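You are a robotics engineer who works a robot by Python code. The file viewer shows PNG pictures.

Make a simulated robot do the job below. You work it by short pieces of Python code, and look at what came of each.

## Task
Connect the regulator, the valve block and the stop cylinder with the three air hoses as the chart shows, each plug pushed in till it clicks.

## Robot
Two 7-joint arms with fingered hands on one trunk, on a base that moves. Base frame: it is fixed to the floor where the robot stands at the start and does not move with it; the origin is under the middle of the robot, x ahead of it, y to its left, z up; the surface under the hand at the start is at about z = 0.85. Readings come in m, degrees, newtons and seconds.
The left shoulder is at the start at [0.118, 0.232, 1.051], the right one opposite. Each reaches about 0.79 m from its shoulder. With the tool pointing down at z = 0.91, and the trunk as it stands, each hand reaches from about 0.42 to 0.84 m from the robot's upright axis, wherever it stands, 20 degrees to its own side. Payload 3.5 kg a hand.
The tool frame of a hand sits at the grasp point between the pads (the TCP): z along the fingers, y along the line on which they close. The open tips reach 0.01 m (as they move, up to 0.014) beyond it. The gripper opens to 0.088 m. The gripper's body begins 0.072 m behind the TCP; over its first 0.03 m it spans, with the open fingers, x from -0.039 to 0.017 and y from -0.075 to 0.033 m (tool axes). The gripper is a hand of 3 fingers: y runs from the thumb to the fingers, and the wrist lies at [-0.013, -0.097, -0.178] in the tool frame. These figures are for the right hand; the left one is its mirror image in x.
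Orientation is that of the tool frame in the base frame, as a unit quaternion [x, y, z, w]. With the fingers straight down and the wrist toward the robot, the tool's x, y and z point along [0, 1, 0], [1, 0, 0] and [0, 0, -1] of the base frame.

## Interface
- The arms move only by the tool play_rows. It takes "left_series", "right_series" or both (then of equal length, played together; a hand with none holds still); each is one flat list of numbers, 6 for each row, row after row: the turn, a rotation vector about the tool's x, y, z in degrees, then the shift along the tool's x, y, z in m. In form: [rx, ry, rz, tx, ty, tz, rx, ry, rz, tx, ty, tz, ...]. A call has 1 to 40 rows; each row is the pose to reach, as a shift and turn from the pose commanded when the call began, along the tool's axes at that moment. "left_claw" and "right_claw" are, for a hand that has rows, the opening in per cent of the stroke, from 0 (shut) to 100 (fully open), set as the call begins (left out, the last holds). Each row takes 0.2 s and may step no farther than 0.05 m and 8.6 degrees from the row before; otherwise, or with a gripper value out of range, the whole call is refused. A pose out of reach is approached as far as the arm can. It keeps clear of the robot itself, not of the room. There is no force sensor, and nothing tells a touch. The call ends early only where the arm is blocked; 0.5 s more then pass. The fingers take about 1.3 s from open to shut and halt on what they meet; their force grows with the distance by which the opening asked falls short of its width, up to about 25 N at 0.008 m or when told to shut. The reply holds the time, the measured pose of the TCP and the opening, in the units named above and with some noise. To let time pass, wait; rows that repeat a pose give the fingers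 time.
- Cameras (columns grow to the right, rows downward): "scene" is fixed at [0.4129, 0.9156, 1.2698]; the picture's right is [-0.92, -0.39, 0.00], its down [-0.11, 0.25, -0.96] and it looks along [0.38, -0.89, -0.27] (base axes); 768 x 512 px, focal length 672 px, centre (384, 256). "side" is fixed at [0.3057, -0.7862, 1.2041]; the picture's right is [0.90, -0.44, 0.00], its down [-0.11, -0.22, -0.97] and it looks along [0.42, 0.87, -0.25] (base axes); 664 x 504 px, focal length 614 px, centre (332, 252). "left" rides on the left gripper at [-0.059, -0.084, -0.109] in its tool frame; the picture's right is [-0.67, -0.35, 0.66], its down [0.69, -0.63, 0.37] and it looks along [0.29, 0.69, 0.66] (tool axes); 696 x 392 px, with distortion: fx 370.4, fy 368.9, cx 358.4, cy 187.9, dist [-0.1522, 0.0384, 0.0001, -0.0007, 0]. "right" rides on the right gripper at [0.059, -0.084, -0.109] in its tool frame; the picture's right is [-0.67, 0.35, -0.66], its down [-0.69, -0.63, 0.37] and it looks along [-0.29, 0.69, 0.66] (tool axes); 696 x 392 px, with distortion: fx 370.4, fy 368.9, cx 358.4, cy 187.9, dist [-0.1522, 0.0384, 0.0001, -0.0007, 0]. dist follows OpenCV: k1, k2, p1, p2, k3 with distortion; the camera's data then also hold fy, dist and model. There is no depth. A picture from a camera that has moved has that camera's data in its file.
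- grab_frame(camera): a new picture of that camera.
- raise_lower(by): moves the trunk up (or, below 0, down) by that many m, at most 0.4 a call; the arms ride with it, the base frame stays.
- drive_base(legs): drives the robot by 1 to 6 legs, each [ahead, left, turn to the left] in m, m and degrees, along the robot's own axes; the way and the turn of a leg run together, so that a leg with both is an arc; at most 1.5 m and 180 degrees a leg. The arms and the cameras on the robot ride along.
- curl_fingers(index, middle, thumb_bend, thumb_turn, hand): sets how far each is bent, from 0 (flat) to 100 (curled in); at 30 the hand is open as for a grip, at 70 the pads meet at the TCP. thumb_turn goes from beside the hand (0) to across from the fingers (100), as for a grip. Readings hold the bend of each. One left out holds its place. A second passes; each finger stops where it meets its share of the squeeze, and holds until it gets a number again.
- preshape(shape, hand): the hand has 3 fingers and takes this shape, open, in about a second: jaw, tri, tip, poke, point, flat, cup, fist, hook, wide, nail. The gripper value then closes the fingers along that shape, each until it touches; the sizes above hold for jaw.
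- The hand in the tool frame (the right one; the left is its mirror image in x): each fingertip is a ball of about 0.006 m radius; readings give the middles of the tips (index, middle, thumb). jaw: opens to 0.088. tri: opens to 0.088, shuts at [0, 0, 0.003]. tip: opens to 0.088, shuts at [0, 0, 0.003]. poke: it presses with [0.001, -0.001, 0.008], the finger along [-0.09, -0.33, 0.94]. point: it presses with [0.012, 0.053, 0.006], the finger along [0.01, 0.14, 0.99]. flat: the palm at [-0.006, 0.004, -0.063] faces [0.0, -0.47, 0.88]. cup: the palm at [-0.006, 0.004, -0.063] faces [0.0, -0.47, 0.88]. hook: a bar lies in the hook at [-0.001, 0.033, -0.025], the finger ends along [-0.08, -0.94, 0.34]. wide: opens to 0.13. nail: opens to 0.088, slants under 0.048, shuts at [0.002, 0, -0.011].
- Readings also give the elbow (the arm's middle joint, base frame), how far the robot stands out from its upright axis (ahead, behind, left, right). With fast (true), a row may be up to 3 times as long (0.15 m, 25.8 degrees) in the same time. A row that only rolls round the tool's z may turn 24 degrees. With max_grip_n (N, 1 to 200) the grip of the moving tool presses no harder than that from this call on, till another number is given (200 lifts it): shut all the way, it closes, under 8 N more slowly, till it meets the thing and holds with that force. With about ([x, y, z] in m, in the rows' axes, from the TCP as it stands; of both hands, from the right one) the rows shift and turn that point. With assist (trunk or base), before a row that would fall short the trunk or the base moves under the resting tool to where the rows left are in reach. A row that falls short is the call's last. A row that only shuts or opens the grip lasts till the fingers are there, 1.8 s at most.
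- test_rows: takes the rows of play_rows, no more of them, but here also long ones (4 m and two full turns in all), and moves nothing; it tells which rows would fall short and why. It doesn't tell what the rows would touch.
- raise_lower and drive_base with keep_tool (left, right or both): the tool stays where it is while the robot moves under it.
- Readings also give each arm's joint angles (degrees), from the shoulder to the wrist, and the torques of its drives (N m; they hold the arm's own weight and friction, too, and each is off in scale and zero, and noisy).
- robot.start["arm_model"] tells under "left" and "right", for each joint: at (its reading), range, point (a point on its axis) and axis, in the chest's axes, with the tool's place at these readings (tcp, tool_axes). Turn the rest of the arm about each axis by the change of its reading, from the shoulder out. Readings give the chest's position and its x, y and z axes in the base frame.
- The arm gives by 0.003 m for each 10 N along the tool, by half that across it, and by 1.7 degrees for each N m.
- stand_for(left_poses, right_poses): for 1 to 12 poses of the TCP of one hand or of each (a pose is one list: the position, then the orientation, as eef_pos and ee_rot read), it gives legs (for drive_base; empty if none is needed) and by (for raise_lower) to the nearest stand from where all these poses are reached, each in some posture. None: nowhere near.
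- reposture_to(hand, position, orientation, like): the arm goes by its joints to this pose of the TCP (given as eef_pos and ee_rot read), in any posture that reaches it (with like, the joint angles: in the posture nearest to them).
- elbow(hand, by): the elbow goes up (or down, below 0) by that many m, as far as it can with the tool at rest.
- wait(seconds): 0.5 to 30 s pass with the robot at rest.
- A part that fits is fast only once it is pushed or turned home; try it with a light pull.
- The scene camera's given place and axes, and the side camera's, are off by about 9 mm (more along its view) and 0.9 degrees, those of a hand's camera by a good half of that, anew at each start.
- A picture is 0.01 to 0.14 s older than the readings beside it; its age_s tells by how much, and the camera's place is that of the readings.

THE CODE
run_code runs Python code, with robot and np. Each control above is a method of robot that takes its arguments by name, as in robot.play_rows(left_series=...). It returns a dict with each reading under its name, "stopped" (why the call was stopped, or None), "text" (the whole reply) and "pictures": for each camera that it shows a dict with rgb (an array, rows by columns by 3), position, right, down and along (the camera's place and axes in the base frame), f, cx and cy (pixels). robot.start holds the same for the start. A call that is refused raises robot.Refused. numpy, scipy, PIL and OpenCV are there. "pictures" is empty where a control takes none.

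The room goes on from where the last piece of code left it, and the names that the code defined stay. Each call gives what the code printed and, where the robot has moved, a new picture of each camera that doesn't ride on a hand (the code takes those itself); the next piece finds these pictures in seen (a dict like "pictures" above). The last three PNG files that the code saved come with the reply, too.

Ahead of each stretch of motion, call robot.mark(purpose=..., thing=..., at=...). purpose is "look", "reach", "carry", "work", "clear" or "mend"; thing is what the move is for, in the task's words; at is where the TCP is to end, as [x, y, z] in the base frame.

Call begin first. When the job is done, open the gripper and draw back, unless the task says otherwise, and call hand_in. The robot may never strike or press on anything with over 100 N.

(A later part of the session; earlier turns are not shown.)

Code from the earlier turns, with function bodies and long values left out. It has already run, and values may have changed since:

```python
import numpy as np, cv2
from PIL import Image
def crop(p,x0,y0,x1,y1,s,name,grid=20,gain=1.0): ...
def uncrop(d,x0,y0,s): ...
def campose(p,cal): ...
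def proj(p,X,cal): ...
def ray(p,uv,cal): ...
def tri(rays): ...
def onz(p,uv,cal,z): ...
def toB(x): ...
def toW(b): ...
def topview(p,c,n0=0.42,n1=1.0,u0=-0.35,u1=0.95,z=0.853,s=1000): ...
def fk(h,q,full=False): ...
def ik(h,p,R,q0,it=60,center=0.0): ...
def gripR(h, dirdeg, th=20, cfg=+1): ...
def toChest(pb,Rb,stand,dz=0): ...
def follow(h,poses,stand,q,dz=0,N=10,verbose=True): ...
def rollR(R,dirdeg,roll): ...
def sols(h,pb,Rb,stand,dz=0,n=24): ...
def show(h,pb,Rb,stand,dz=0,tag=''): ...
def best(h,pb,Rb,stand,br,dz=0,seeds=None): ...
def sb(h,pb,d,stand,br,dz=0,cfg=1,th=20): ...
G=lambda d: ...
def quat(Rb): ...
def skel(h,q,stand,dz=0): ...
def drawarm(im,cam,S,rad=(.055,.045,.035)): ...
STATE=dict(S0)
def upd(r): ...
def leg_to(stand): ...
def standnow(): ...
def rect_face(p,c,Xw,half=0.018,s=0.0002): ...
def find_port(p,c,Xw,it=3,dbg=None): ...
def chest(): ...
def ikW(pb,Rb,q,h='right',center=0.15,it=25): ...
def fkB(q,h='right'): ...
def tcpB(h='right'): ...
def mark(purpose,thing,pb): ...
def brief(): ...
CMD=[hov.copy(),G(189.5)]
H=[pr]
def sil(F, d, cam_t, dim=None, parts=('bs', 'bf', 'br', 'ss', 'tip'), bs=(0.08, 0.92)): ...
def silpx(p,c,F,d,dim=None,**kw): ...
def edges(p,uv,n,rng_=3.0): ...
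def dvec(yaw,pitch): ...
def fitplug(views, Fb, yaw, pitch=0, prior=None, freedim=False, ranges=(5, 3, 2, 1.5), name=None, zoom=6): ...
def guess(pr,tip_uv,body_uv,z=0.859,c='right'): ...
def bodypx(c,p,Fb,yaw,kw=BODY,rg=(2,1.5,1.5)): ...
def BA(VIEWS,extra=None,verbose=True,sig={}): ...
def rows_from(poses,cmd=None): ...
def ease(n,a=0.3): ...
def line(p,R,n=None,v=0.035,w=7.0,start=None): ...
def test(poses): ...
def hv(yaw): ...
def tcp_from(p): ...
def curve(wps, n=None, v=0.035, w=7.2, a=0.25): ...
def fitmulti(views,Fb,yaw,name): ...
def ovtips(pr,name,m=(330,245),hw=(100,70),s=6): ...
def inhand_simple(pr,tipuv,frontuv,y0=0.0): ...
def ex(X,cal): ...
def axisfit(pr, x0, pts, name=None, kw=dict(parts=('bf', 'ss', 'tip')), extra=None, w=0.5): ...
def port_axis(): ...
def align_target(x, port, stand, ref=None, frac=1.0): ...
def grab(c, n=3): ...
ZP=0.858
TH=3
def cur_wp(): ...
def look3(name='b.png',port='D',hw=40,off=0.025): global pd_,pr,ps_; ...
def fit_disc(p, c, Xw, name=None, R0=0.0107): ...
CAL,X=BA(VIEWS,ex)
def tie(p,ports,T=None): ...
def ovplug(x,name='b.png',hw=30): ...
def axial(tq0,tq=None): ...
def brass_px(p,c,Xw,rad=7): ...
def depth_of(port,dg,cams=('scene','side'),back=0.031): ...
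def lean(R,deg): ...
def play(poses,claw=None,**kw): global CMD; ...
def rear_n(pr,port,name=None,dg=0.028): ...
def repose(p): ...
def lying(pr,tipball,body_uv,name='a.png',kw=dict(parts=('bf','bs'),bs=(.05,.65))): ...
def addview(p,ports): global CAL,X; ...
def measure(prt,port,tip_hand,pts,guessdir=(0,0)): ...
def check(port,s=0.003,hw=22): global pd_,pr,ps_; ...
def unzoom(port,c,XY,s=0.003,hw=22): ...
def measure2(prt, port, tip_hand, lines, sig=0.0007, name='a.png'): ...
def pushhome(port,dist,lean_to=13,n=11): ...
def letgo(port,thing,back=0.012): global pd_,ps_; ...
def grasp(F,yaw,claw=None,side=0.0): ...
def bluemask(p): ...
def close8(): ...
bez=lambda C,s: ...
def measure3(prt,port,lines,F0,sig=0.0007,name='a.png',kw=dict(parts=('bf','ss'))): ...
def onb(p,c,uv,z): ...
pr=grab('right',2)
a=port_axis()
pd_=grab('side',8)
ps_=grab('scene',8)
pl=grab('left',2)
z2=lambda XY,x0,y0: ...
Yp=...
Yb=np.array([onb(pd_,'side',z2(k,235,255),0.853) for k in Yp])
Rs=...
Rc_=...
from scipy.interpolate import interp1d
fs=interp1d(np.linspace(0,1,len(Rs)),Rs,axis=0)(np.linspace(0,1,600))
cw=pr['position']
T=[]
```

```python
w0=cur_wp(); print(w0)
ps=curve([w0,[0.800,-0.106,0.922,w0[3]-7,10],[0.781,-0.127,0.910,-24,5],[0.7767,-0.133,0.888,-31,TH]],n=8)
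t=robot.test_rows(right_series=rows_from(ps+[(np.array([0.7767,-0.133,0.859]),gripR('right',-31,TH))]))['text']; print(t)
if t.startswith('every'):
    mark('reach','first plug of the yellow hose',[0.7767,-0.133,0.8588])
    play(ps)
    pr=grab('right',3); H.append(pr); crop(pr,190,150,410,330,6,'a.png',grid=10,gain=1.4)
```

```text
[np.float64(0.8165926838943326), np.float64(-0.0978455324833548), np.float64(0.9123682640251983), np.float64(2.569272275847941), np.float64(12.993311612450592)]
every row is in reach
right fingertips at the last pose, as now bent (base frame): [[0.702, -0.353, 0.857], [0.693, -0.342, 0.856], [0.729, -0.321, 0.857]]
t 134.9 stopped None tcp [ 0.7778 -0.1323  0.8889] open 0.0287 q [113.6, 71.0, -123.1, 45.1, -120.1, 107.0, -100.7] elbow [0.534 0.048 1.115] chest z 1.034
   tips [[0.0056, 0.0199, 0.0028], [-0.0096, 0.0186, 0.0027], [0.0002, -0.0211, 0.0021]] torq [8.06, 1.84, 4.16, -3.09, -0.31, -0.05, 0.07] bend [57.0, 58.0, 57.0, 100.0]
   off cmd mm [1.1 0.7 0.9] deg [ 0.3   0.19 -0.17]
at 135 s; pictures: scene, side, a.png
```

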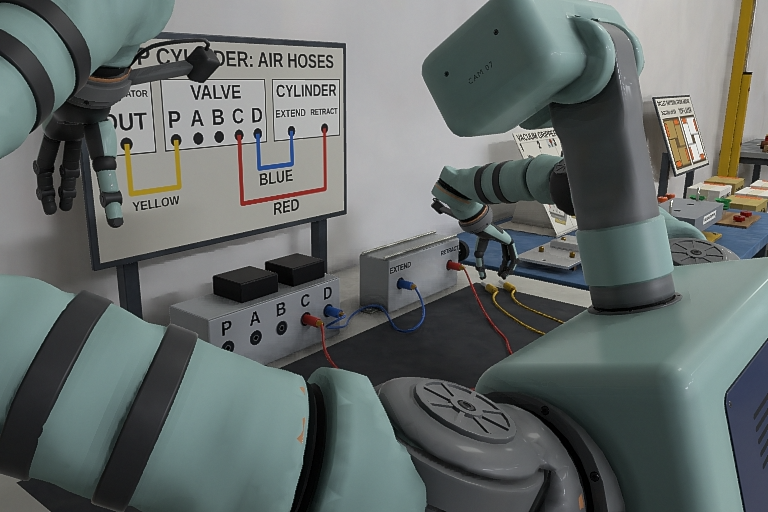

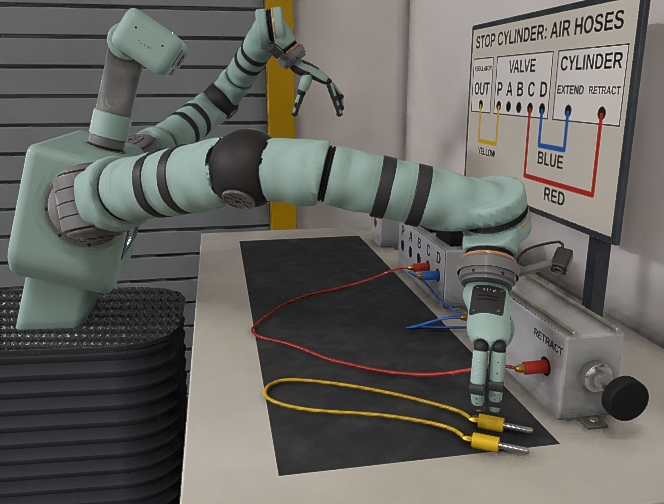

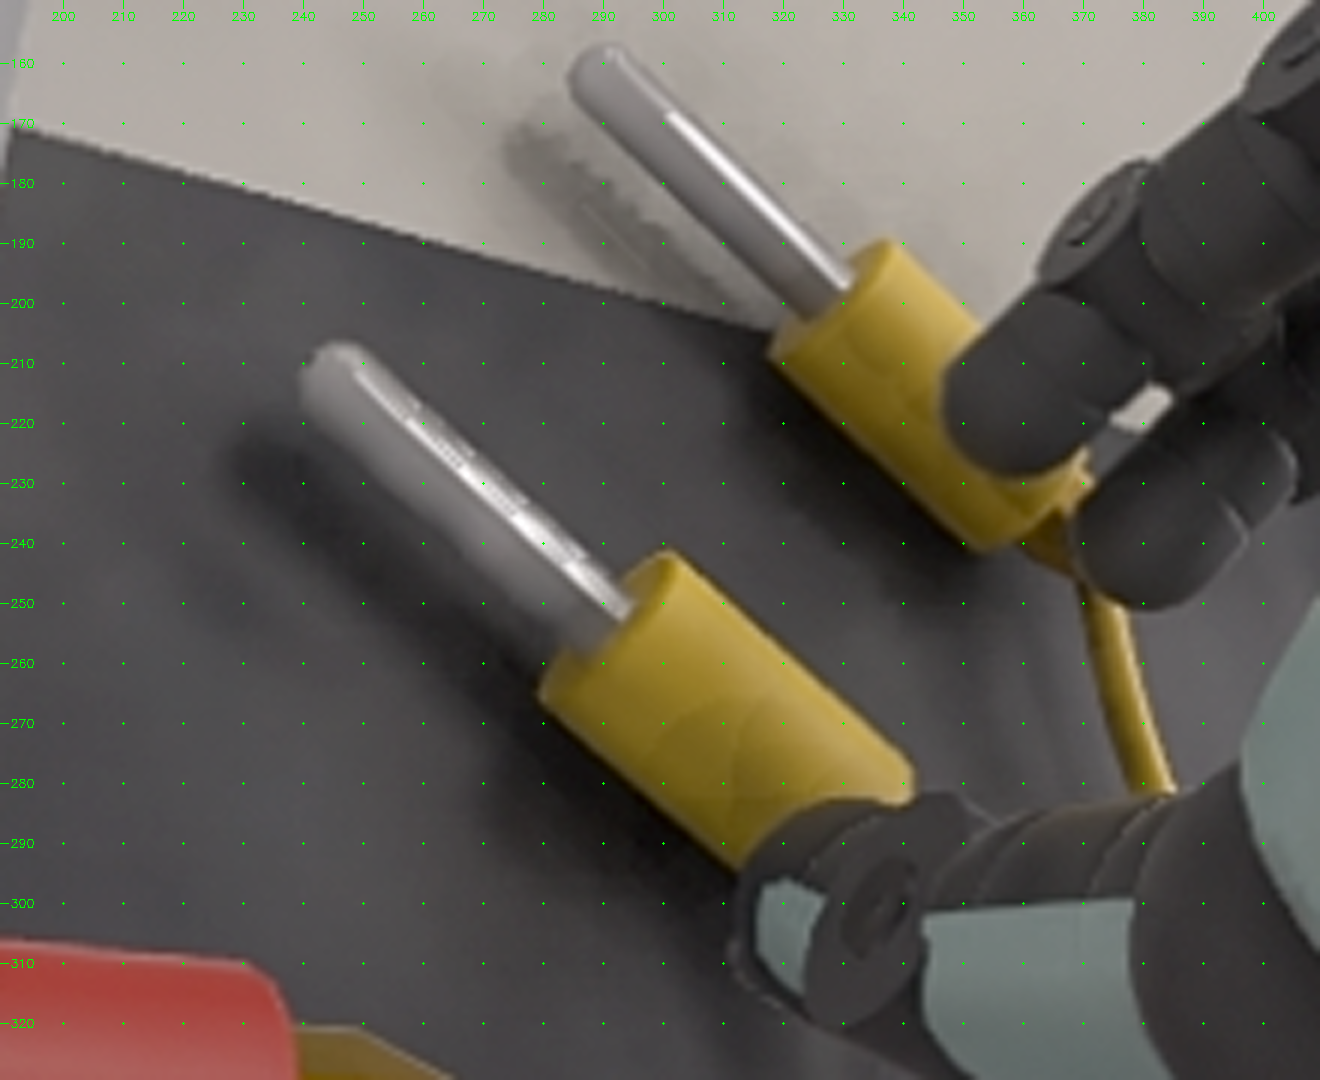

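```python
F,yaw=lying(pr,np.array([246.5,213.3]),(309,270))
pr,f=grasp(F,yaw)
```

```text
front [ 0.789  -0.1402  0.858 ] yaw 326.9
t 136.3 stopped None tcp [ 0.7762 -0.1325  0.8589] open 0.0291 q [109.2, 69.8, -121.5, 44.3, -118.7, 104.7, -96.5] elbow [0.544 0.049 1.096] chest z 1.034
   tips [[0.0056, 0.0199, 0.0028], [-0.0088, 0.0191, 0.0027], [0.0002, -0.0211, 0.0021]] torq [7.8, 2.33, 3.35, -3.14, -0.18, -0.16, 0.08] bend [57.0, 59.0, 57.0, 100.0]
   off cmd mm [0.2 0.2 0.1] deg [-0.01  0.1   0.18]
by camera [ 0.7757 -0.1331  0.8613] front in tool [13.9041  0.8993  4.007 ]
at 136 s; pictures: scene, side, a.png, b.png
```

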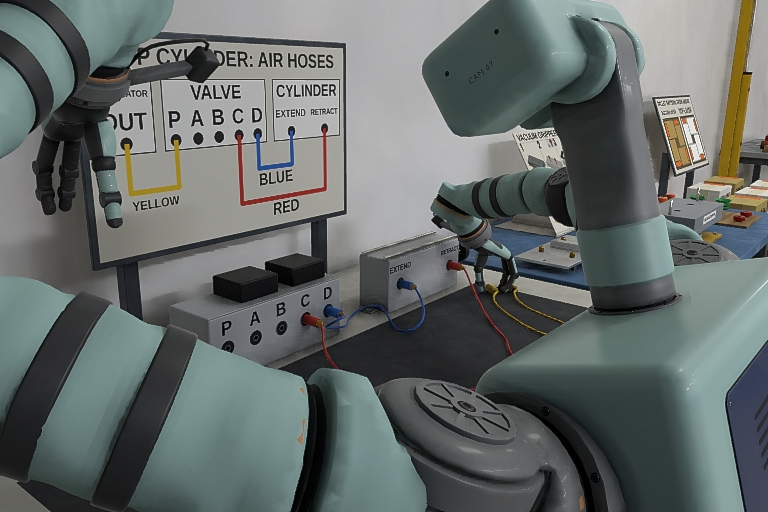

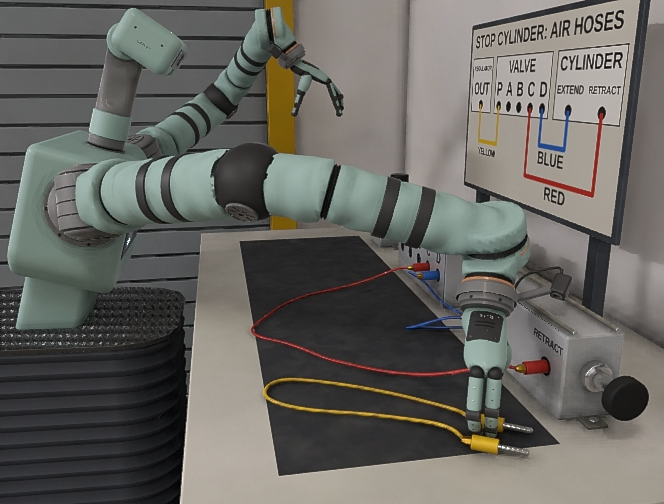

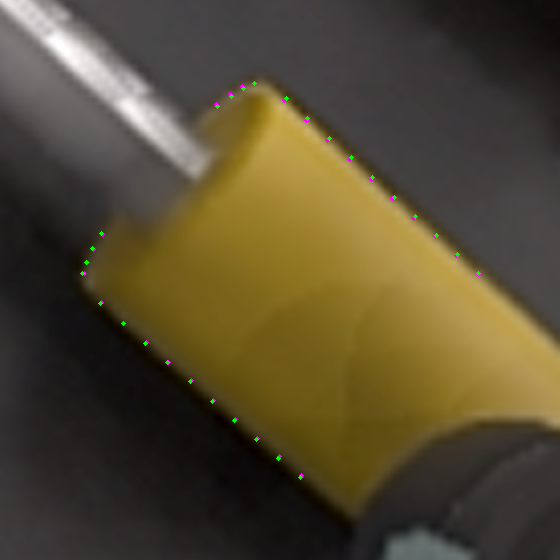

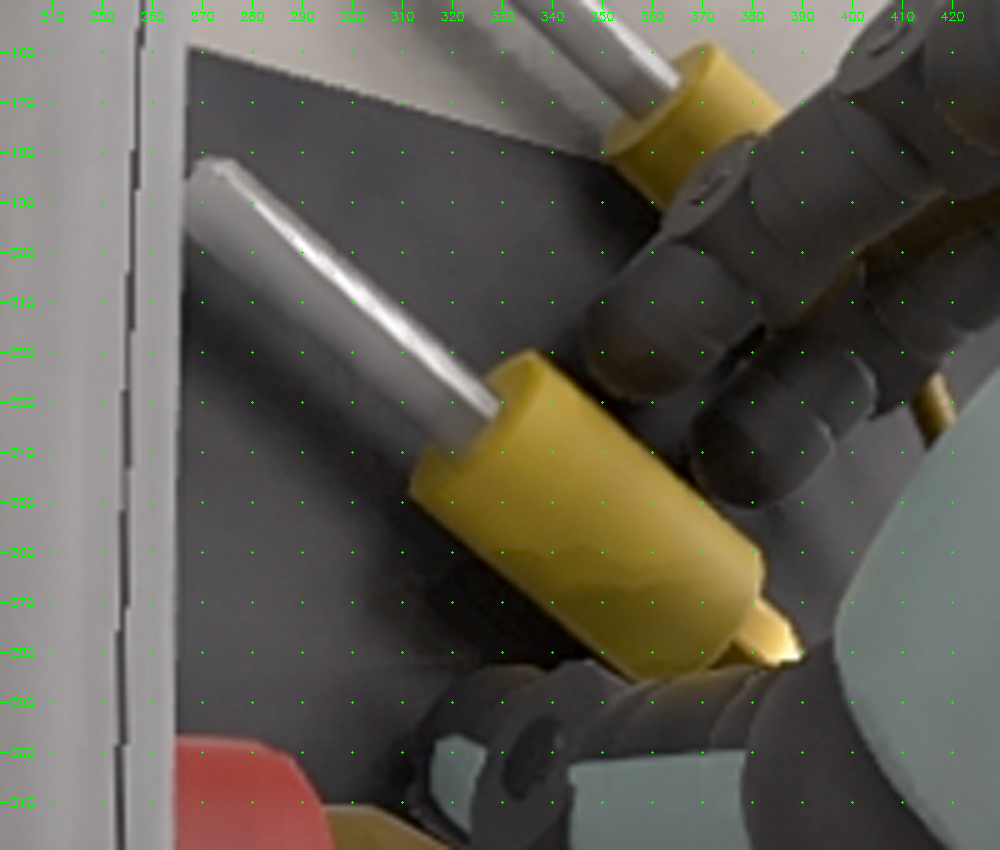

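```python
close8()
pr=grab('right',2); crop(pr,230,150,430,320,5,'a.png',grid=10,gain=1.4)
w0=cur_wp(); PP=toB(X['P']); print(w0,PP)
wps=[w0,[w0[0]-0.004,w0[1],0.886,w0[3],TH],[0.725,-0.095,0.935,335,TH],[0.645,0.14,0.955,350,TH],[0.64,0.385,0.945,360,TH],[0.70,0.448,0.918,360,TH],[PP[0]-0.088,PP[1],0.903,360,TH]]
ps=curve(wps,n=29); print(max(np.linalg.norm(ps[i+1][0]-ps[i][0]) for i in range(len(ps)-1)))
test(ps+[(PP-a*0.03,gripR('right',0,3)),(PP-a*0.004,gripR('right',0,13))])
```

```text
t 137.0 stopped None tcp [ 0.7765 -0.1325  0.859 ] open 0.0176 q [109.2, 69.8, -121.5, 44.2, -118.7, 104.7, -96.5] elbow [0.544 0.049 1.096] chest z 1.0334
   tips [[0.0051, 0.0128, 0.0031], [-0.0088, 0.0124, 0.0028], [0.0003, -0.015, 0.0021]] torq [7.67, 2.84, 3.56, -2.2, -0.06, -0.04, 0.09] bend [63.0, 64.0, 62.0, 100.0]
   off cmd mm [0.5 0.2 0.2] deg [-0.16 -0.1   0.18]
t 138.0 stopped None tcp [ 0.7756 -0.1321  0.8599] open 0.0117 q [109.2, 69.8, -121.4, 44.3, -118.7, 104.6, -96.4] elbow [0.544 0.049 1.096] chest z 1.0334
   tips [[0.0064, 0.0095, 0.0038], [-0.0093, 0.0105, 0.0032], [0.0004, -0.0129, 0.002]] torq [7.52, 3.32, 3.26, -2.53, -0.32, -0.02, 0.06] bend [67.0, 66.0, 64.0, 100.0]
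   off cmd mm [-0.5  0.6  1.1] deg [-0.05 -0.12  0.19]
[np.float64(0.7760700476995691), np.float64(-0.13272791260512923), np.float64(0.8588000000000001), np.float64(326.8975603097992), np.float64(3.0000000000000004)] [0.8535 0.4525 0.9004]
0.03239193099595762
every row is in reach
right fingertips at the last pose, as now bent (base frame): [[0.943, 0.198, 0.899], [0.929, 0.201, 0.896], [0.944, 0.222, 0.899]]
at 138 s; pictures: scene, side, a.png
```

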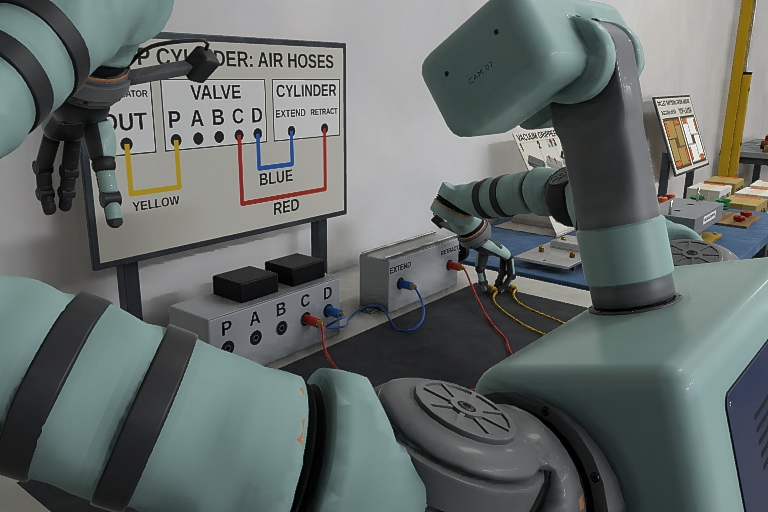

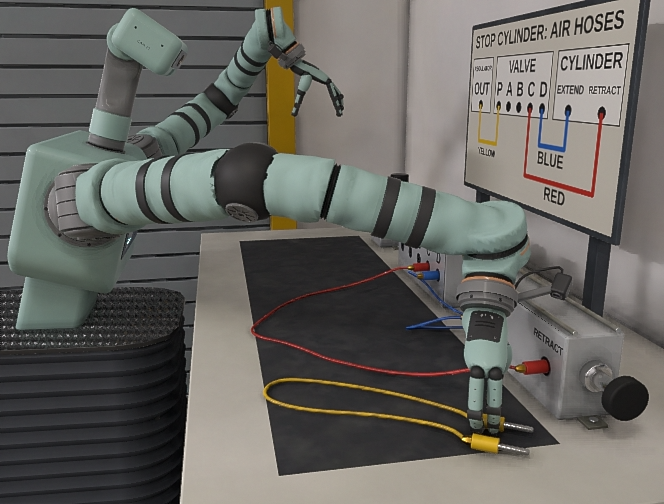

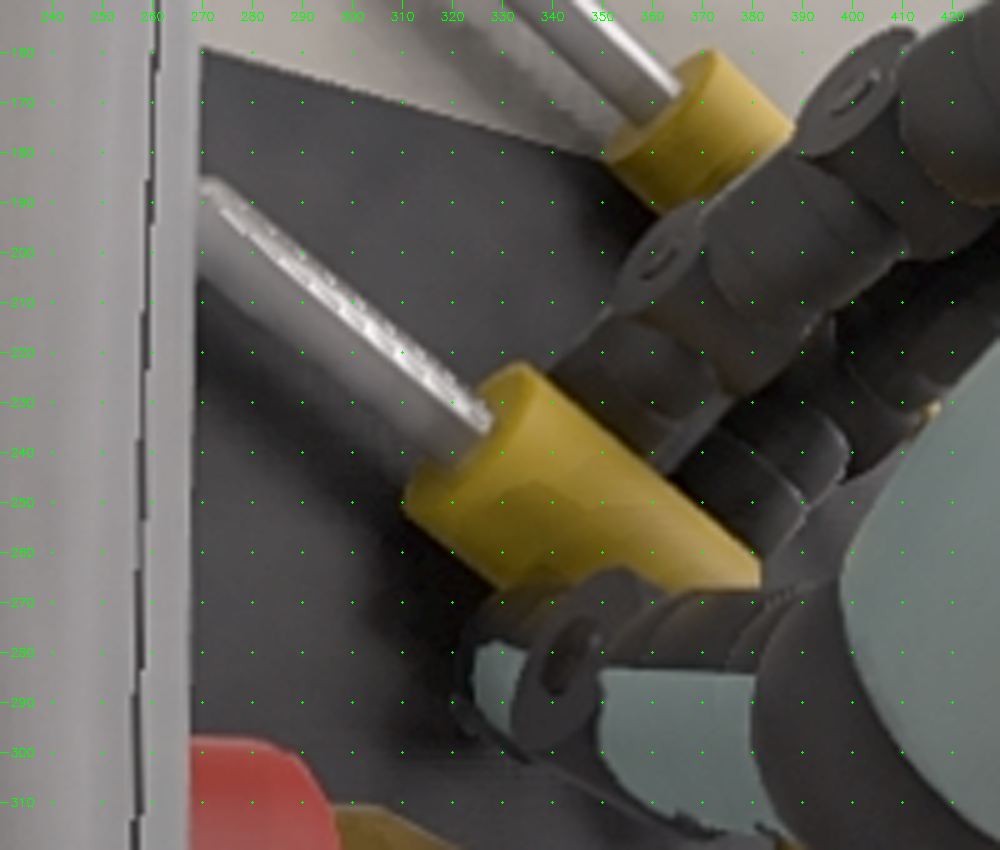

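```python
mark('carry','yellow hose plug to valve port P',ps[-1][0])
play(ps); look3(port='P',off=0.06,hw=50); pl=grab('left',3)
Image.fromarray(np.vstack([pr['rgb'],pl['rgb']])).resize((1044,1176)).save('c.png')
```

```text
t 144.7 stopped None tcp [0.7657 0.453  0.9027] open 0.0109 q [130.5, 20.8, -106.5, 69.3, -120.1, 130.0, -71.5] elbow [0.594 0.314 1.159] chest z 1.0395
   tips [[0.0047, 0.0088, 0.0042], [-0.0093, 0.0105, 0.0032], [0.0004, -0.0129, 0.002]] torq [9.66, 5.34, 5.51, -2.46, -0.22, 0.03, 0.07] bend [67.0, 66.0, 64.0, 100.0]
   off cmd mm [ 0.2  0.4 -0.3] deg [-0.05 -0.02 -0.04]
tcp by camera [0.7647 0.4536 0.9029] port px [178.177  100.8323]
at 145 s; pictures: scene, side, b.png, a.png, c.png
```

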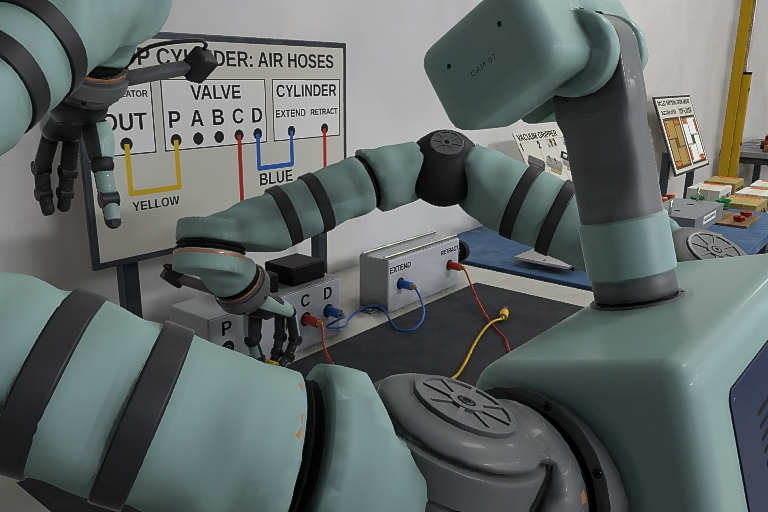

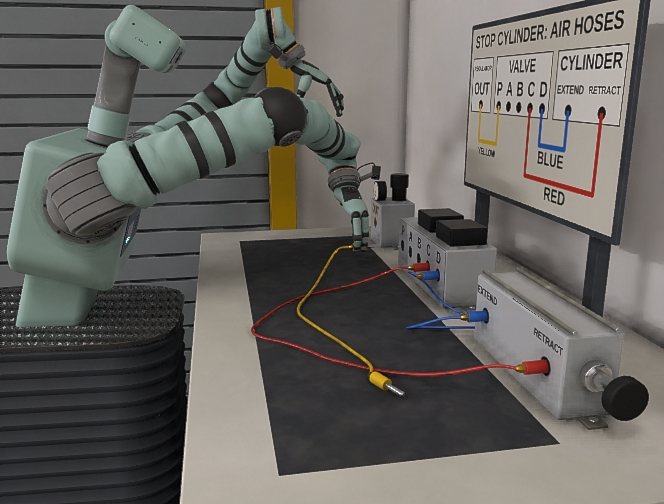

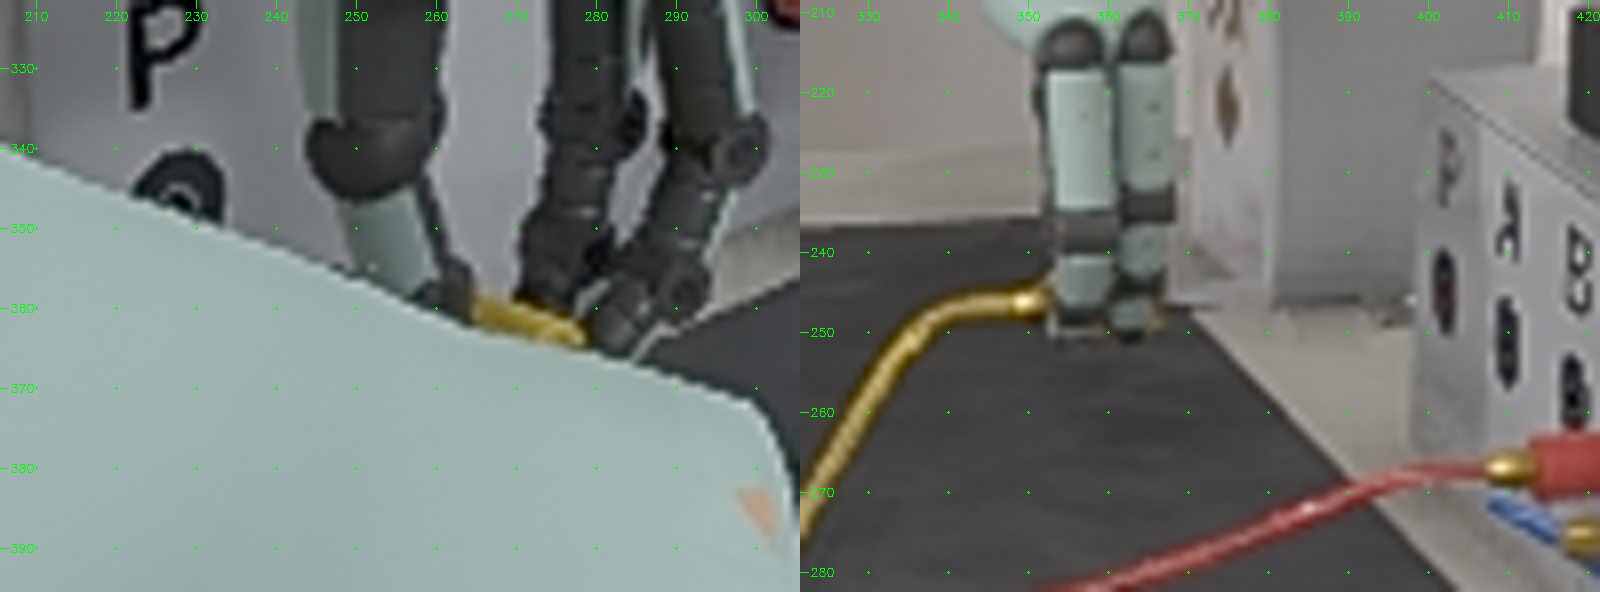

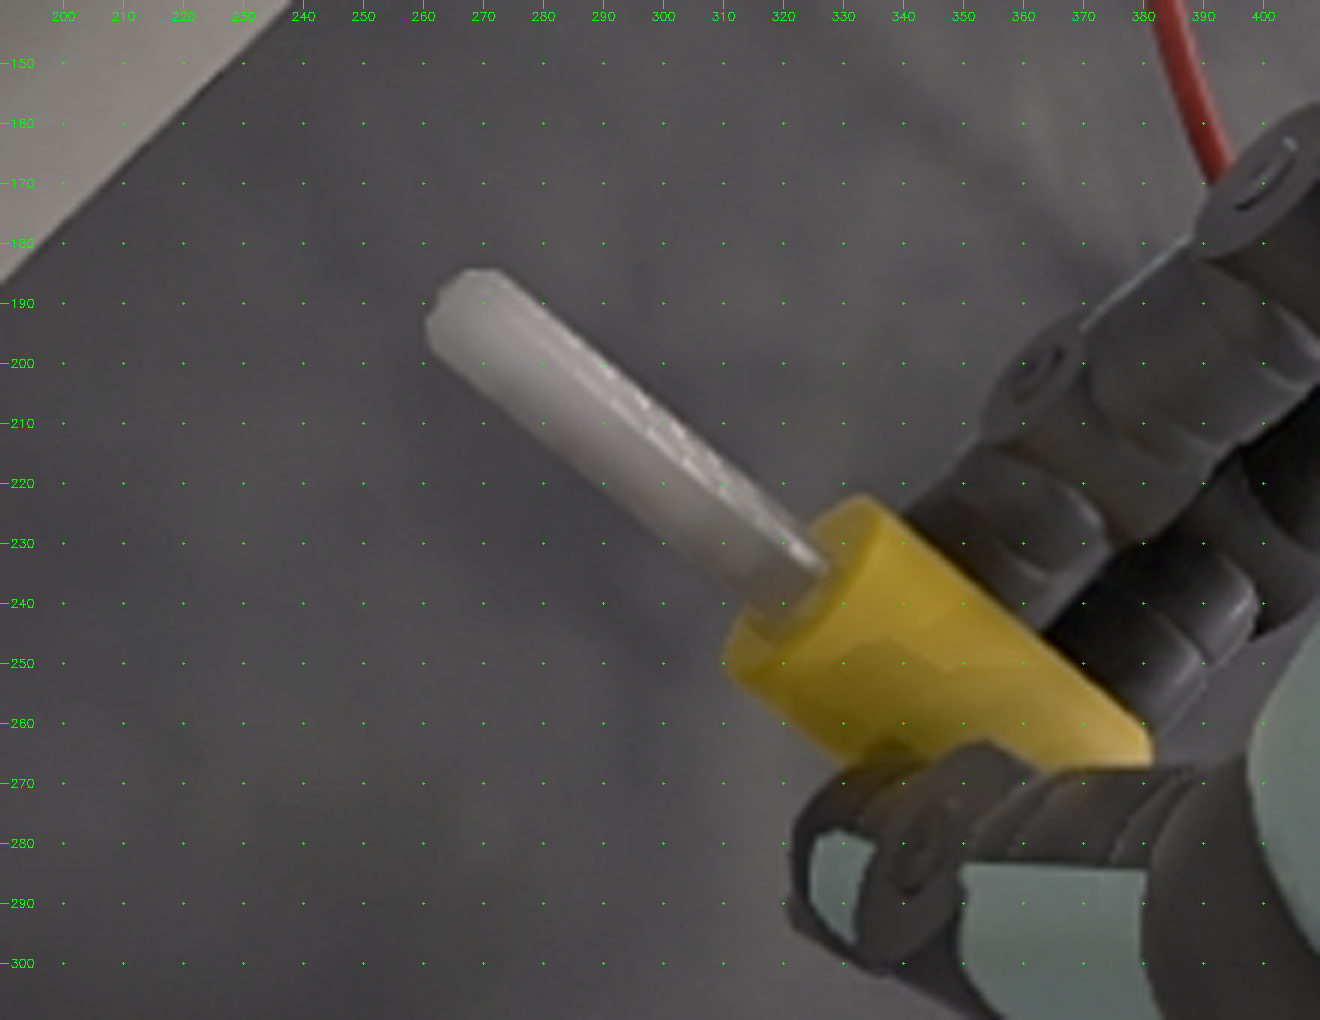

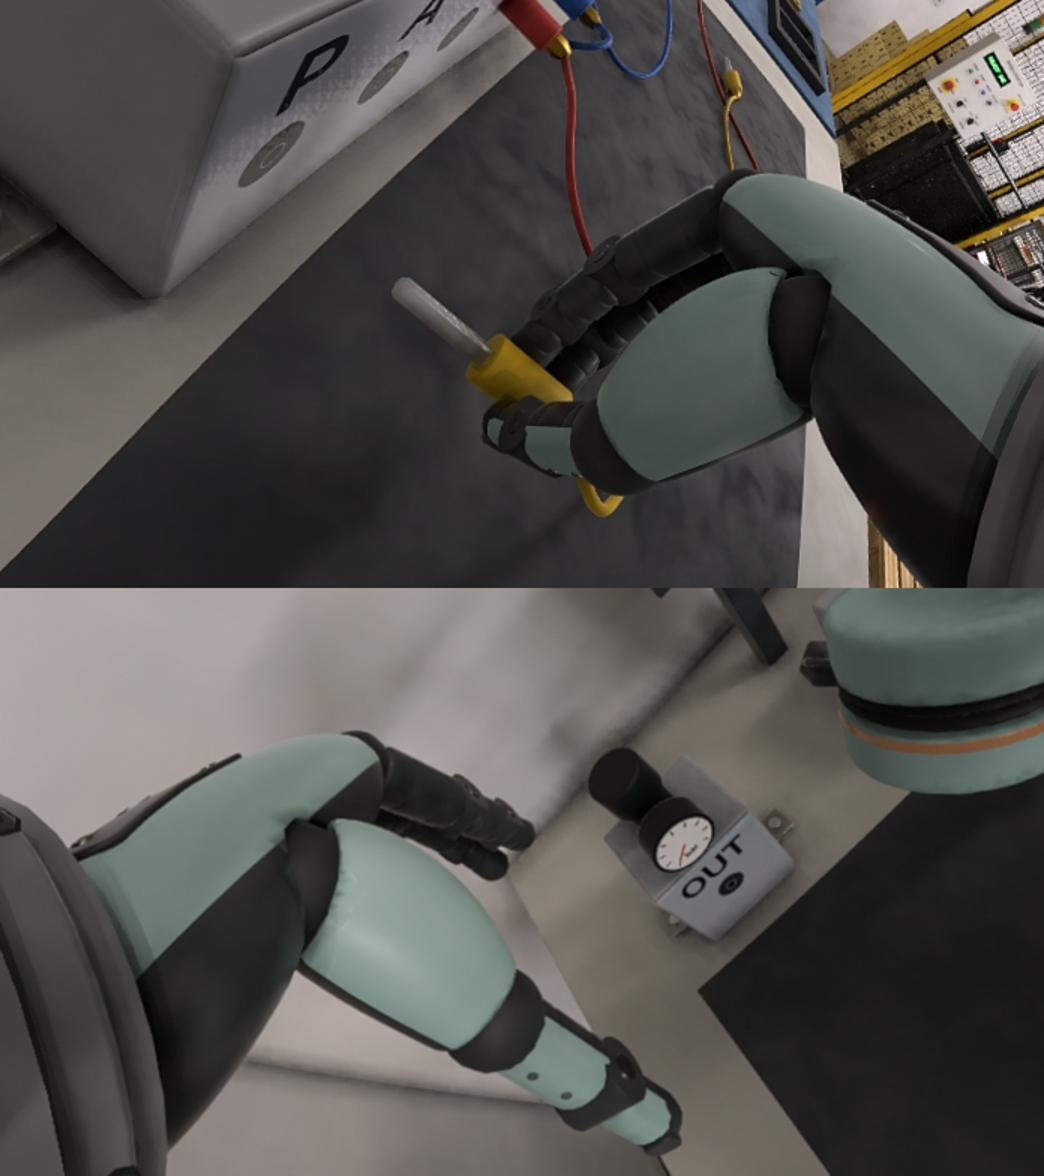

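```python
pd_=grab('side',16)
prt=addview(repose(pr),['P','A'])
im=pd_['rgb'][232:258,340:410].astype(float); im=np.clip((im-40)*1.7,0,255).astype(np.uint8); full=pd_['rgb'].copy(); full[232:258,340:410]=im
crop(full,340,232,410,258,22,'b.png',grid=5)
xh=fitplug([('right',prt,dict(parts=('bf','ss','bs'),bs=(.05,.4)))],toB(X['P'])-a*0.073,0,0,ranges=(5,3,2,1.5),name='a.png',freedim=False)
p_,R_=tcp_from(prt); print(xh[:3],np.degrees(xh[3:5]),'front in tool',R_.T@(xh[:3]-p_)*1e3)
```

```text
P disc shift px [ 2.5 -0.3]
A disc shift px [1.5 0.3]
P [0.8532 0.4522 0.9005]
A [0.8535 0.4024 0.9005]
tie deg [ 0.02 -0.02 -0.01] mm (bench) [ 0.2  0.3 -0. ] res [-0.1  0.2  0.1 -0.2]
[0.7762 0.4486 0.8929] [-34.013  -37.3763] front in tool [10.0415  4.6958 10.4986]
at 145 s; pictures: c.png, b.png, a.png
```

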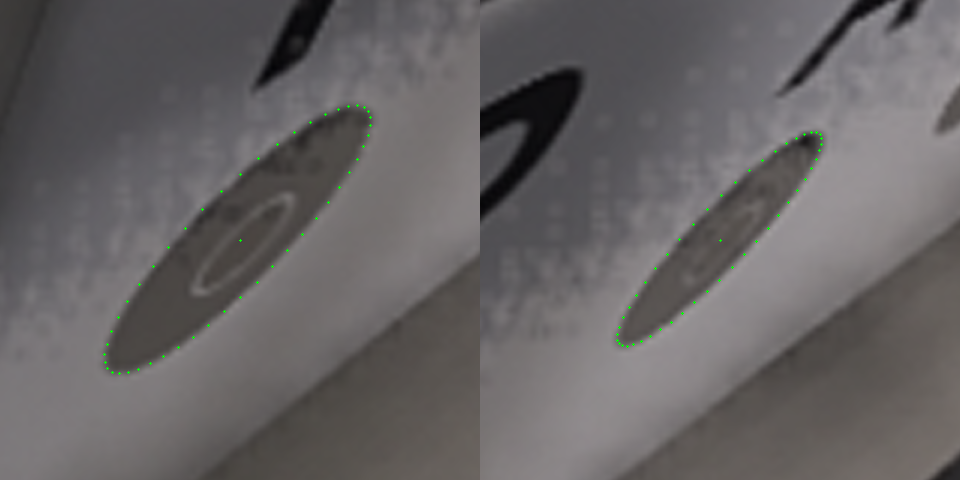

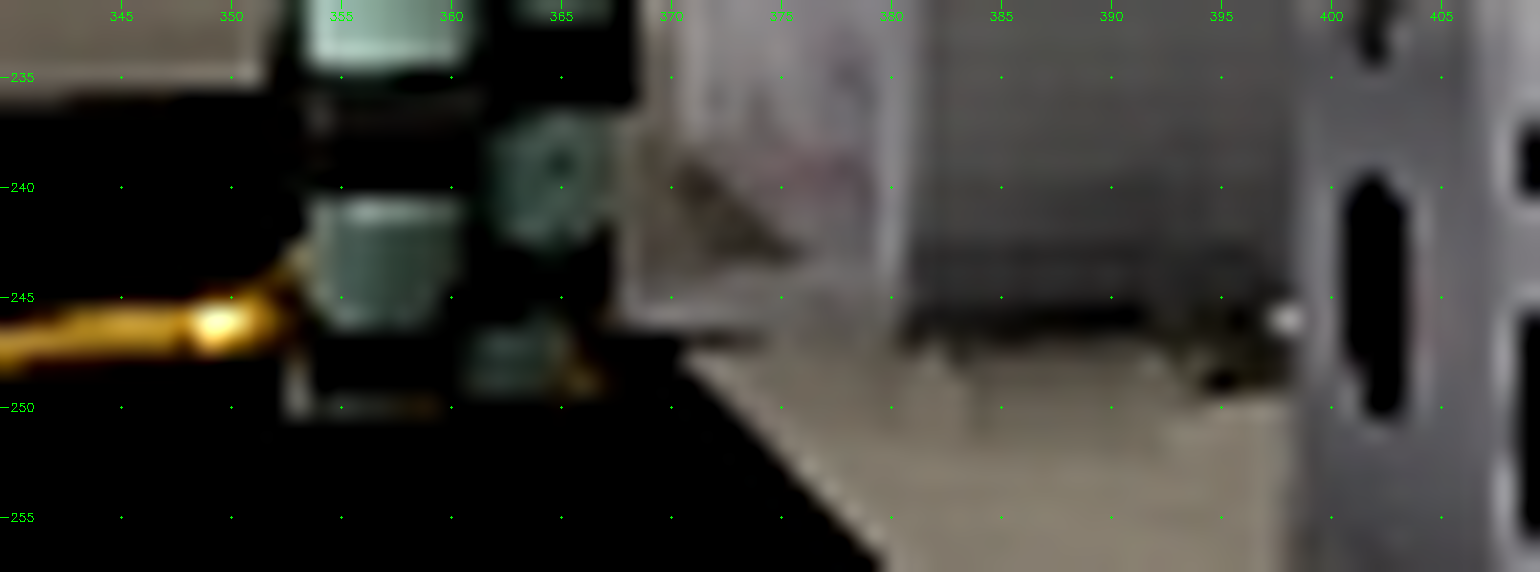

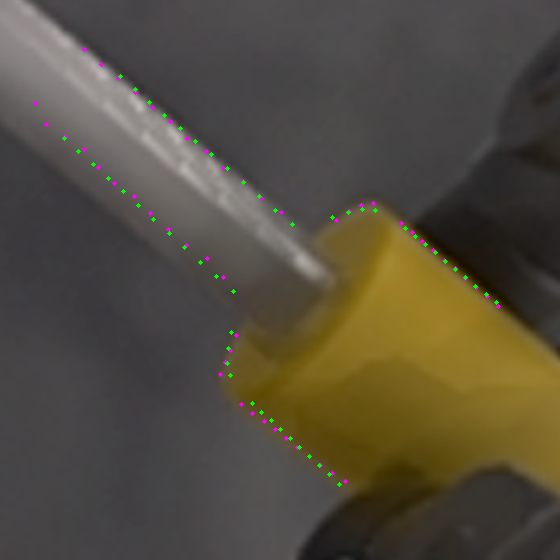

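```python
a=port_axis(); ps_=grab('scene',8)
x=measure2(prt,'P',np.array([269.3,193.0]),[('side',np.array([370,244.95]),.3),('side',np.array([377,245.0]),.3),('side',np.array([349.8,246.1]),.2)])
ovplug(x,hw=28); p_,R_=tcp_from(prt); print('front in tool',R_.T@(x[:3]-p_)*1e3,'axis',R_.T@toB(dvec(x[3],x[4])))
print('port px side',proj(pd_,X['P'],CAL['side']),'scene',proj(ps_,X['P'],CAL['scene']))
```

```text
yaw,pitch [ 2.  -0.6] tip from port axis mm [-0.03  4.92  1.33] stand-off 43.3 res [-0.5 -0.7  0.5  0.5 -0.7  0.5  0.2  0.   0.   0.1 -1. ]
front in tool [14.3094 -2.4619  1.4234] axis [ 0.9974 -0.0354  0.0625]
port px side [402.1977 244.9466] scene [227.3645 347.8465]
at 145 s; pictures: a.png, b.png
```

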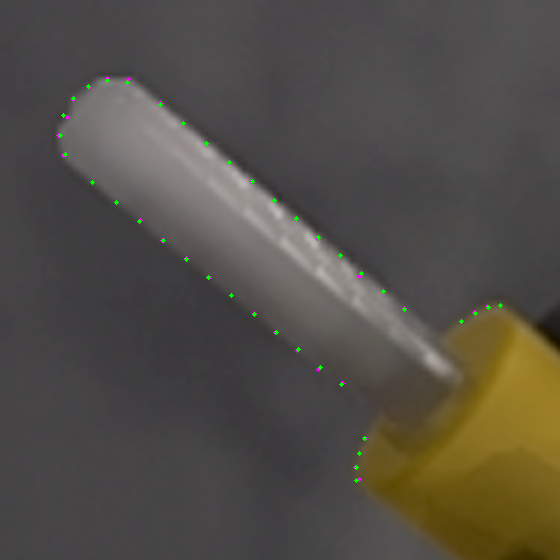

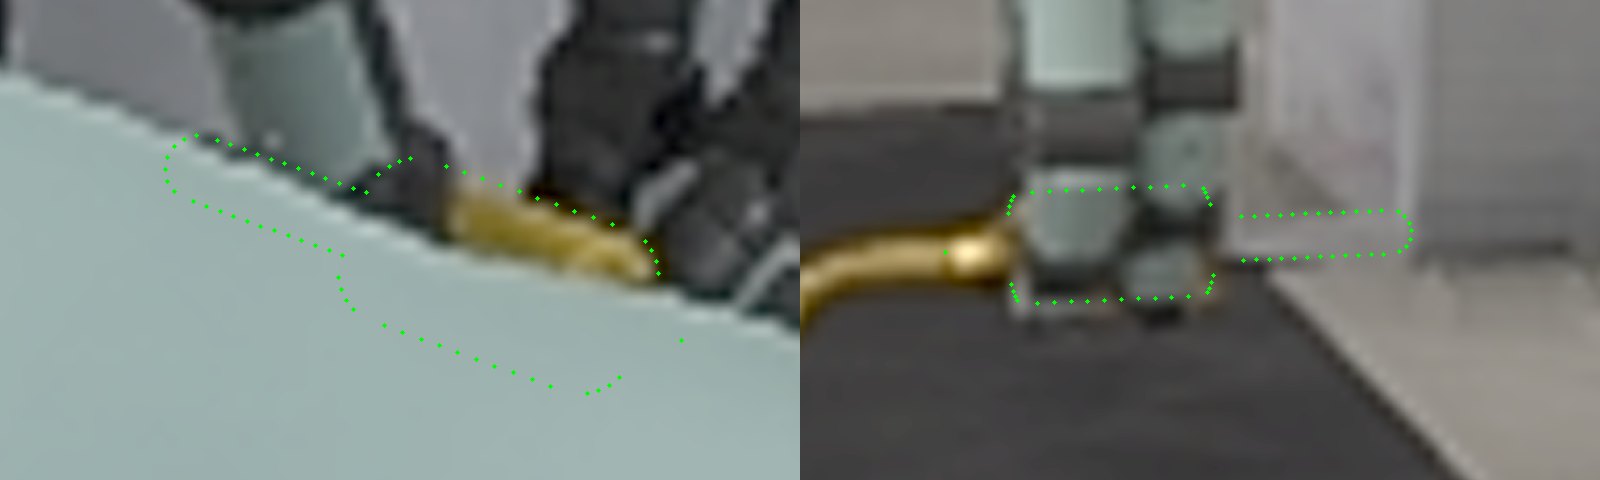

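```python
pT,RT=align_target(x,toB(X['P']),0.003); print(pT,CMD[0])
play(line(pT,RT,n=6)); TQ0=list(STATE['right_joint torques']); check('P')
```

```text
[0.8057 0.4492 0.9012] [0.7655 0.4525 0.903 ]
t 146.3 stopped None tcp [0.805  0.4486 0.9003] open 0.011 q [128.8, 16.1, -110.2, 55.3, -119.8, 129.2, -79.2] elbow [0.595 0.335 1.142] chest z 1.0395
   tips [[0.0035, 0.0089, 0.0027], [-0.0089, 0.0102, 0.0027], [0.0004, -0.0129, 0.002]] torq [10.39, 4.66, 4.65, -2.68, -0.33, -0.07, 0.12] bend [67.0, 67.0, 64.0, 100.0]
   off cmd mm [-0.7 -0.6 -0.9] deg [ 0.06 -0.    0.28]
at 146 s; pictures: scene, side, b.png, a.png
```

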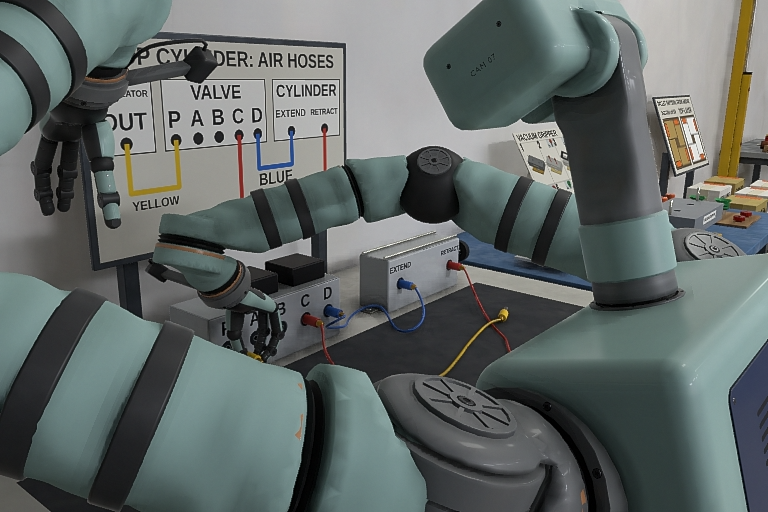

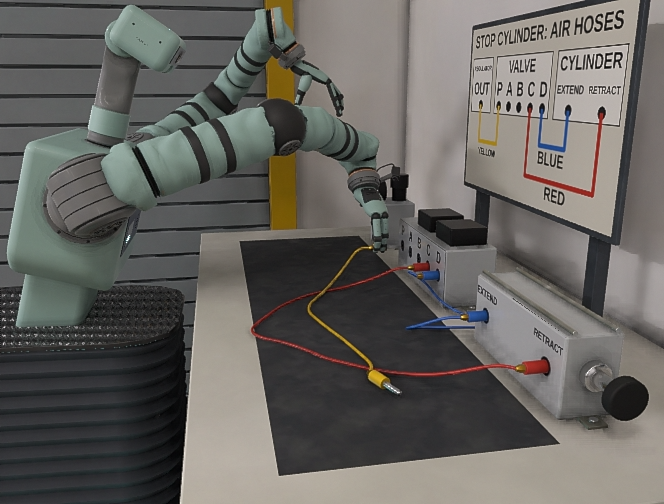

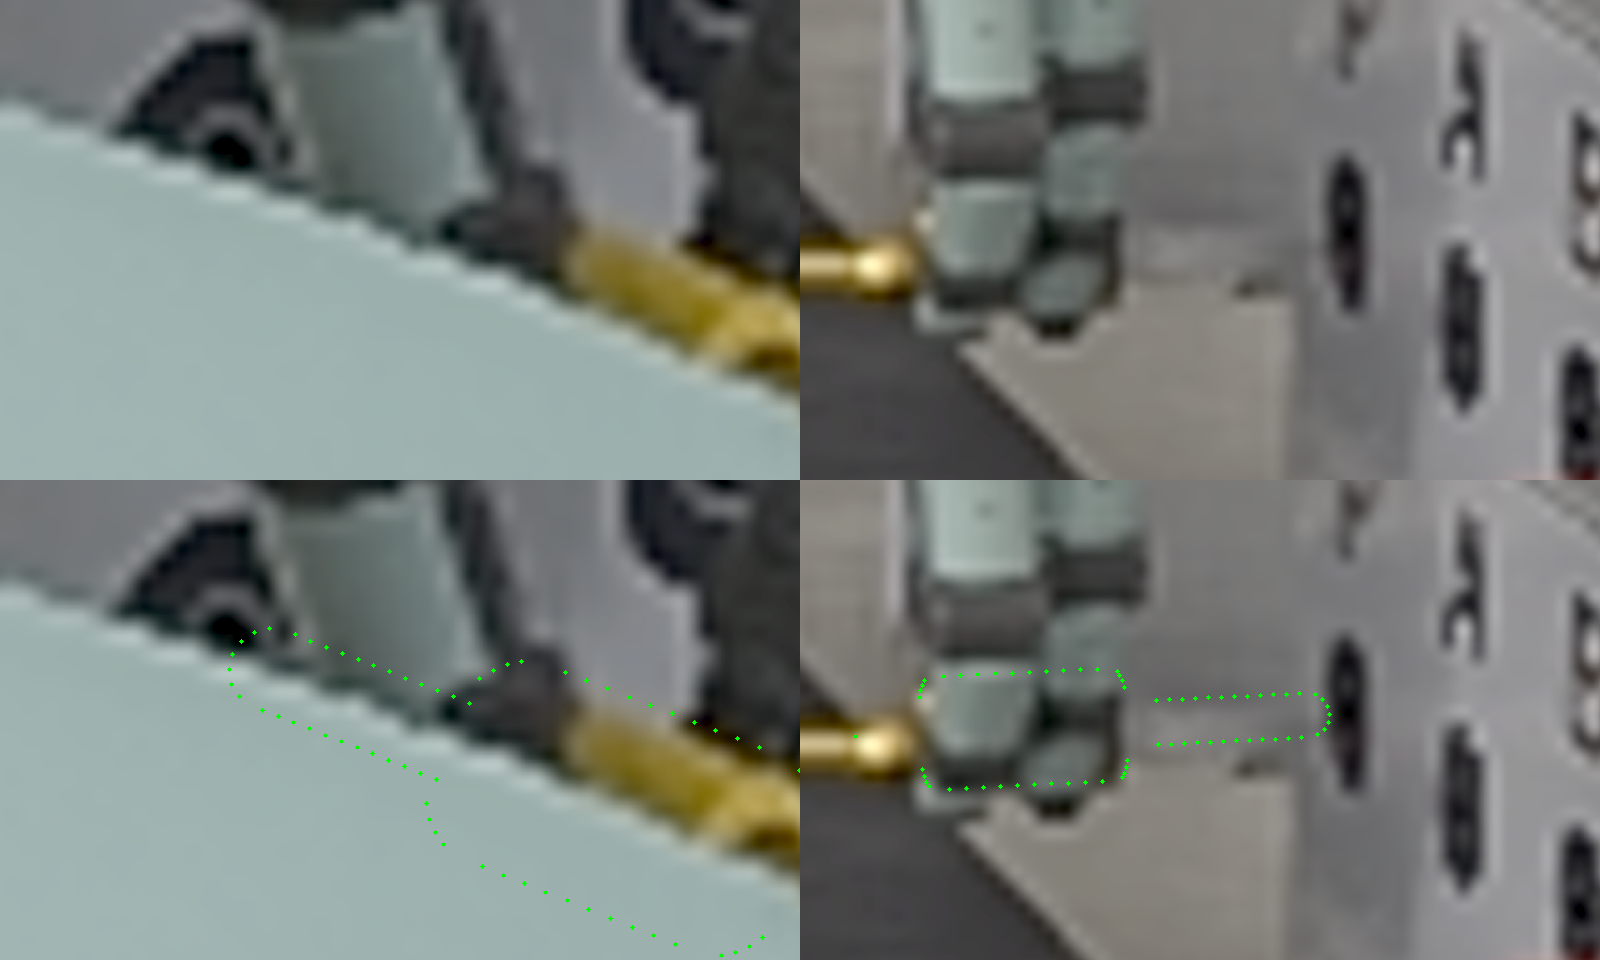

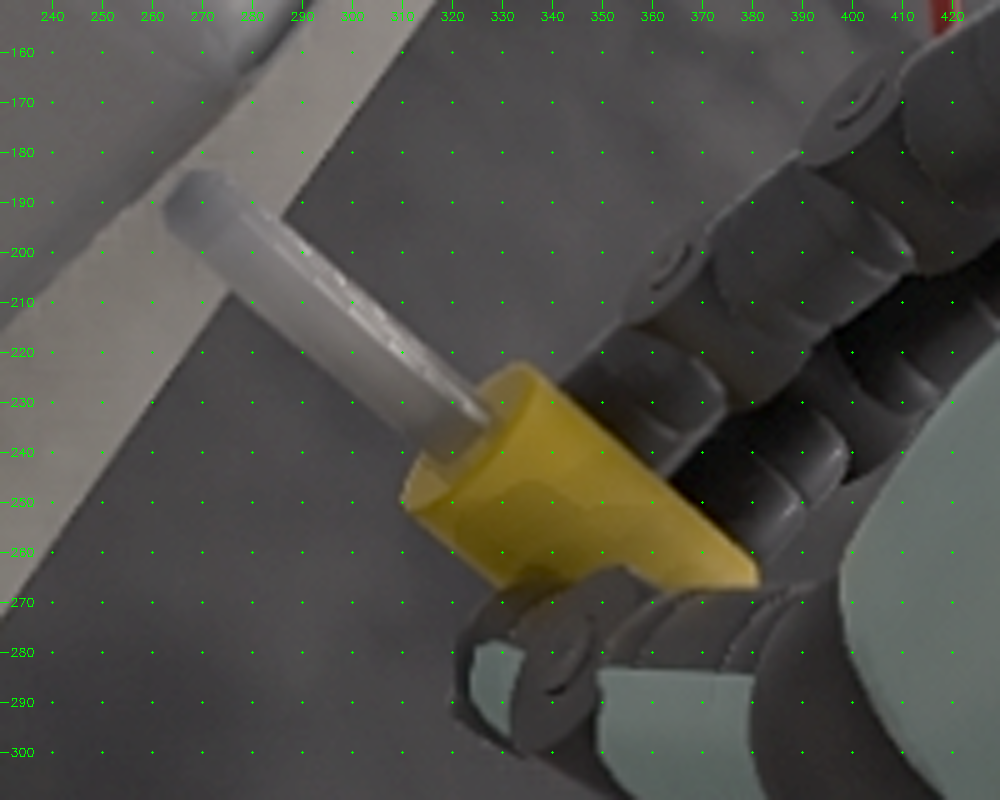

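```python
pd_=grab('side',16)
x=measure2(repose(pr),'P',np.array([270.5,191.3]),[('scene',unzoom('P','scene',(620,344)),.6),('scene',unzoom('P','scene',(740,398)),.6),('side',unzoom('P','side',(1200,252)),.3),('side',unzoom('P','side',(880,264)),.2)])
ovplug(x,hw=22)
im=pd_['rgb'][232:258,362:410].astype(float); im=np.clip((im-70)*3,0,255).astype(np.uint8); full=pd_['rgb'].copy(); full[232:258,362:410]=im
crop(full,362,232,410,258,28,'c.png',grid=5); print(proj(pd_,np.array([toW(x[:3])+dvec(x[3],x[4])*s for s in(-.0325,0.005,.015,.027)]),CAL['side']))
```

```text
yaw,pitch [-1.2 -0.1] tip from port axis mm [ 0.01 -1.42 -1.42] stand-off 4.0 res [-0.7 -0.5  0.6  0.5 -0.2 -0.5  0.1 -0.  -0.  -0.4  0.6 -0.8]
[[369.4372 247.1147]
 [388.097  246.3925]
 [393.0432 246.201 ]
 [398.9624 245.9719]]
at 146 s; pictures: a.png, b.png, c.png
```

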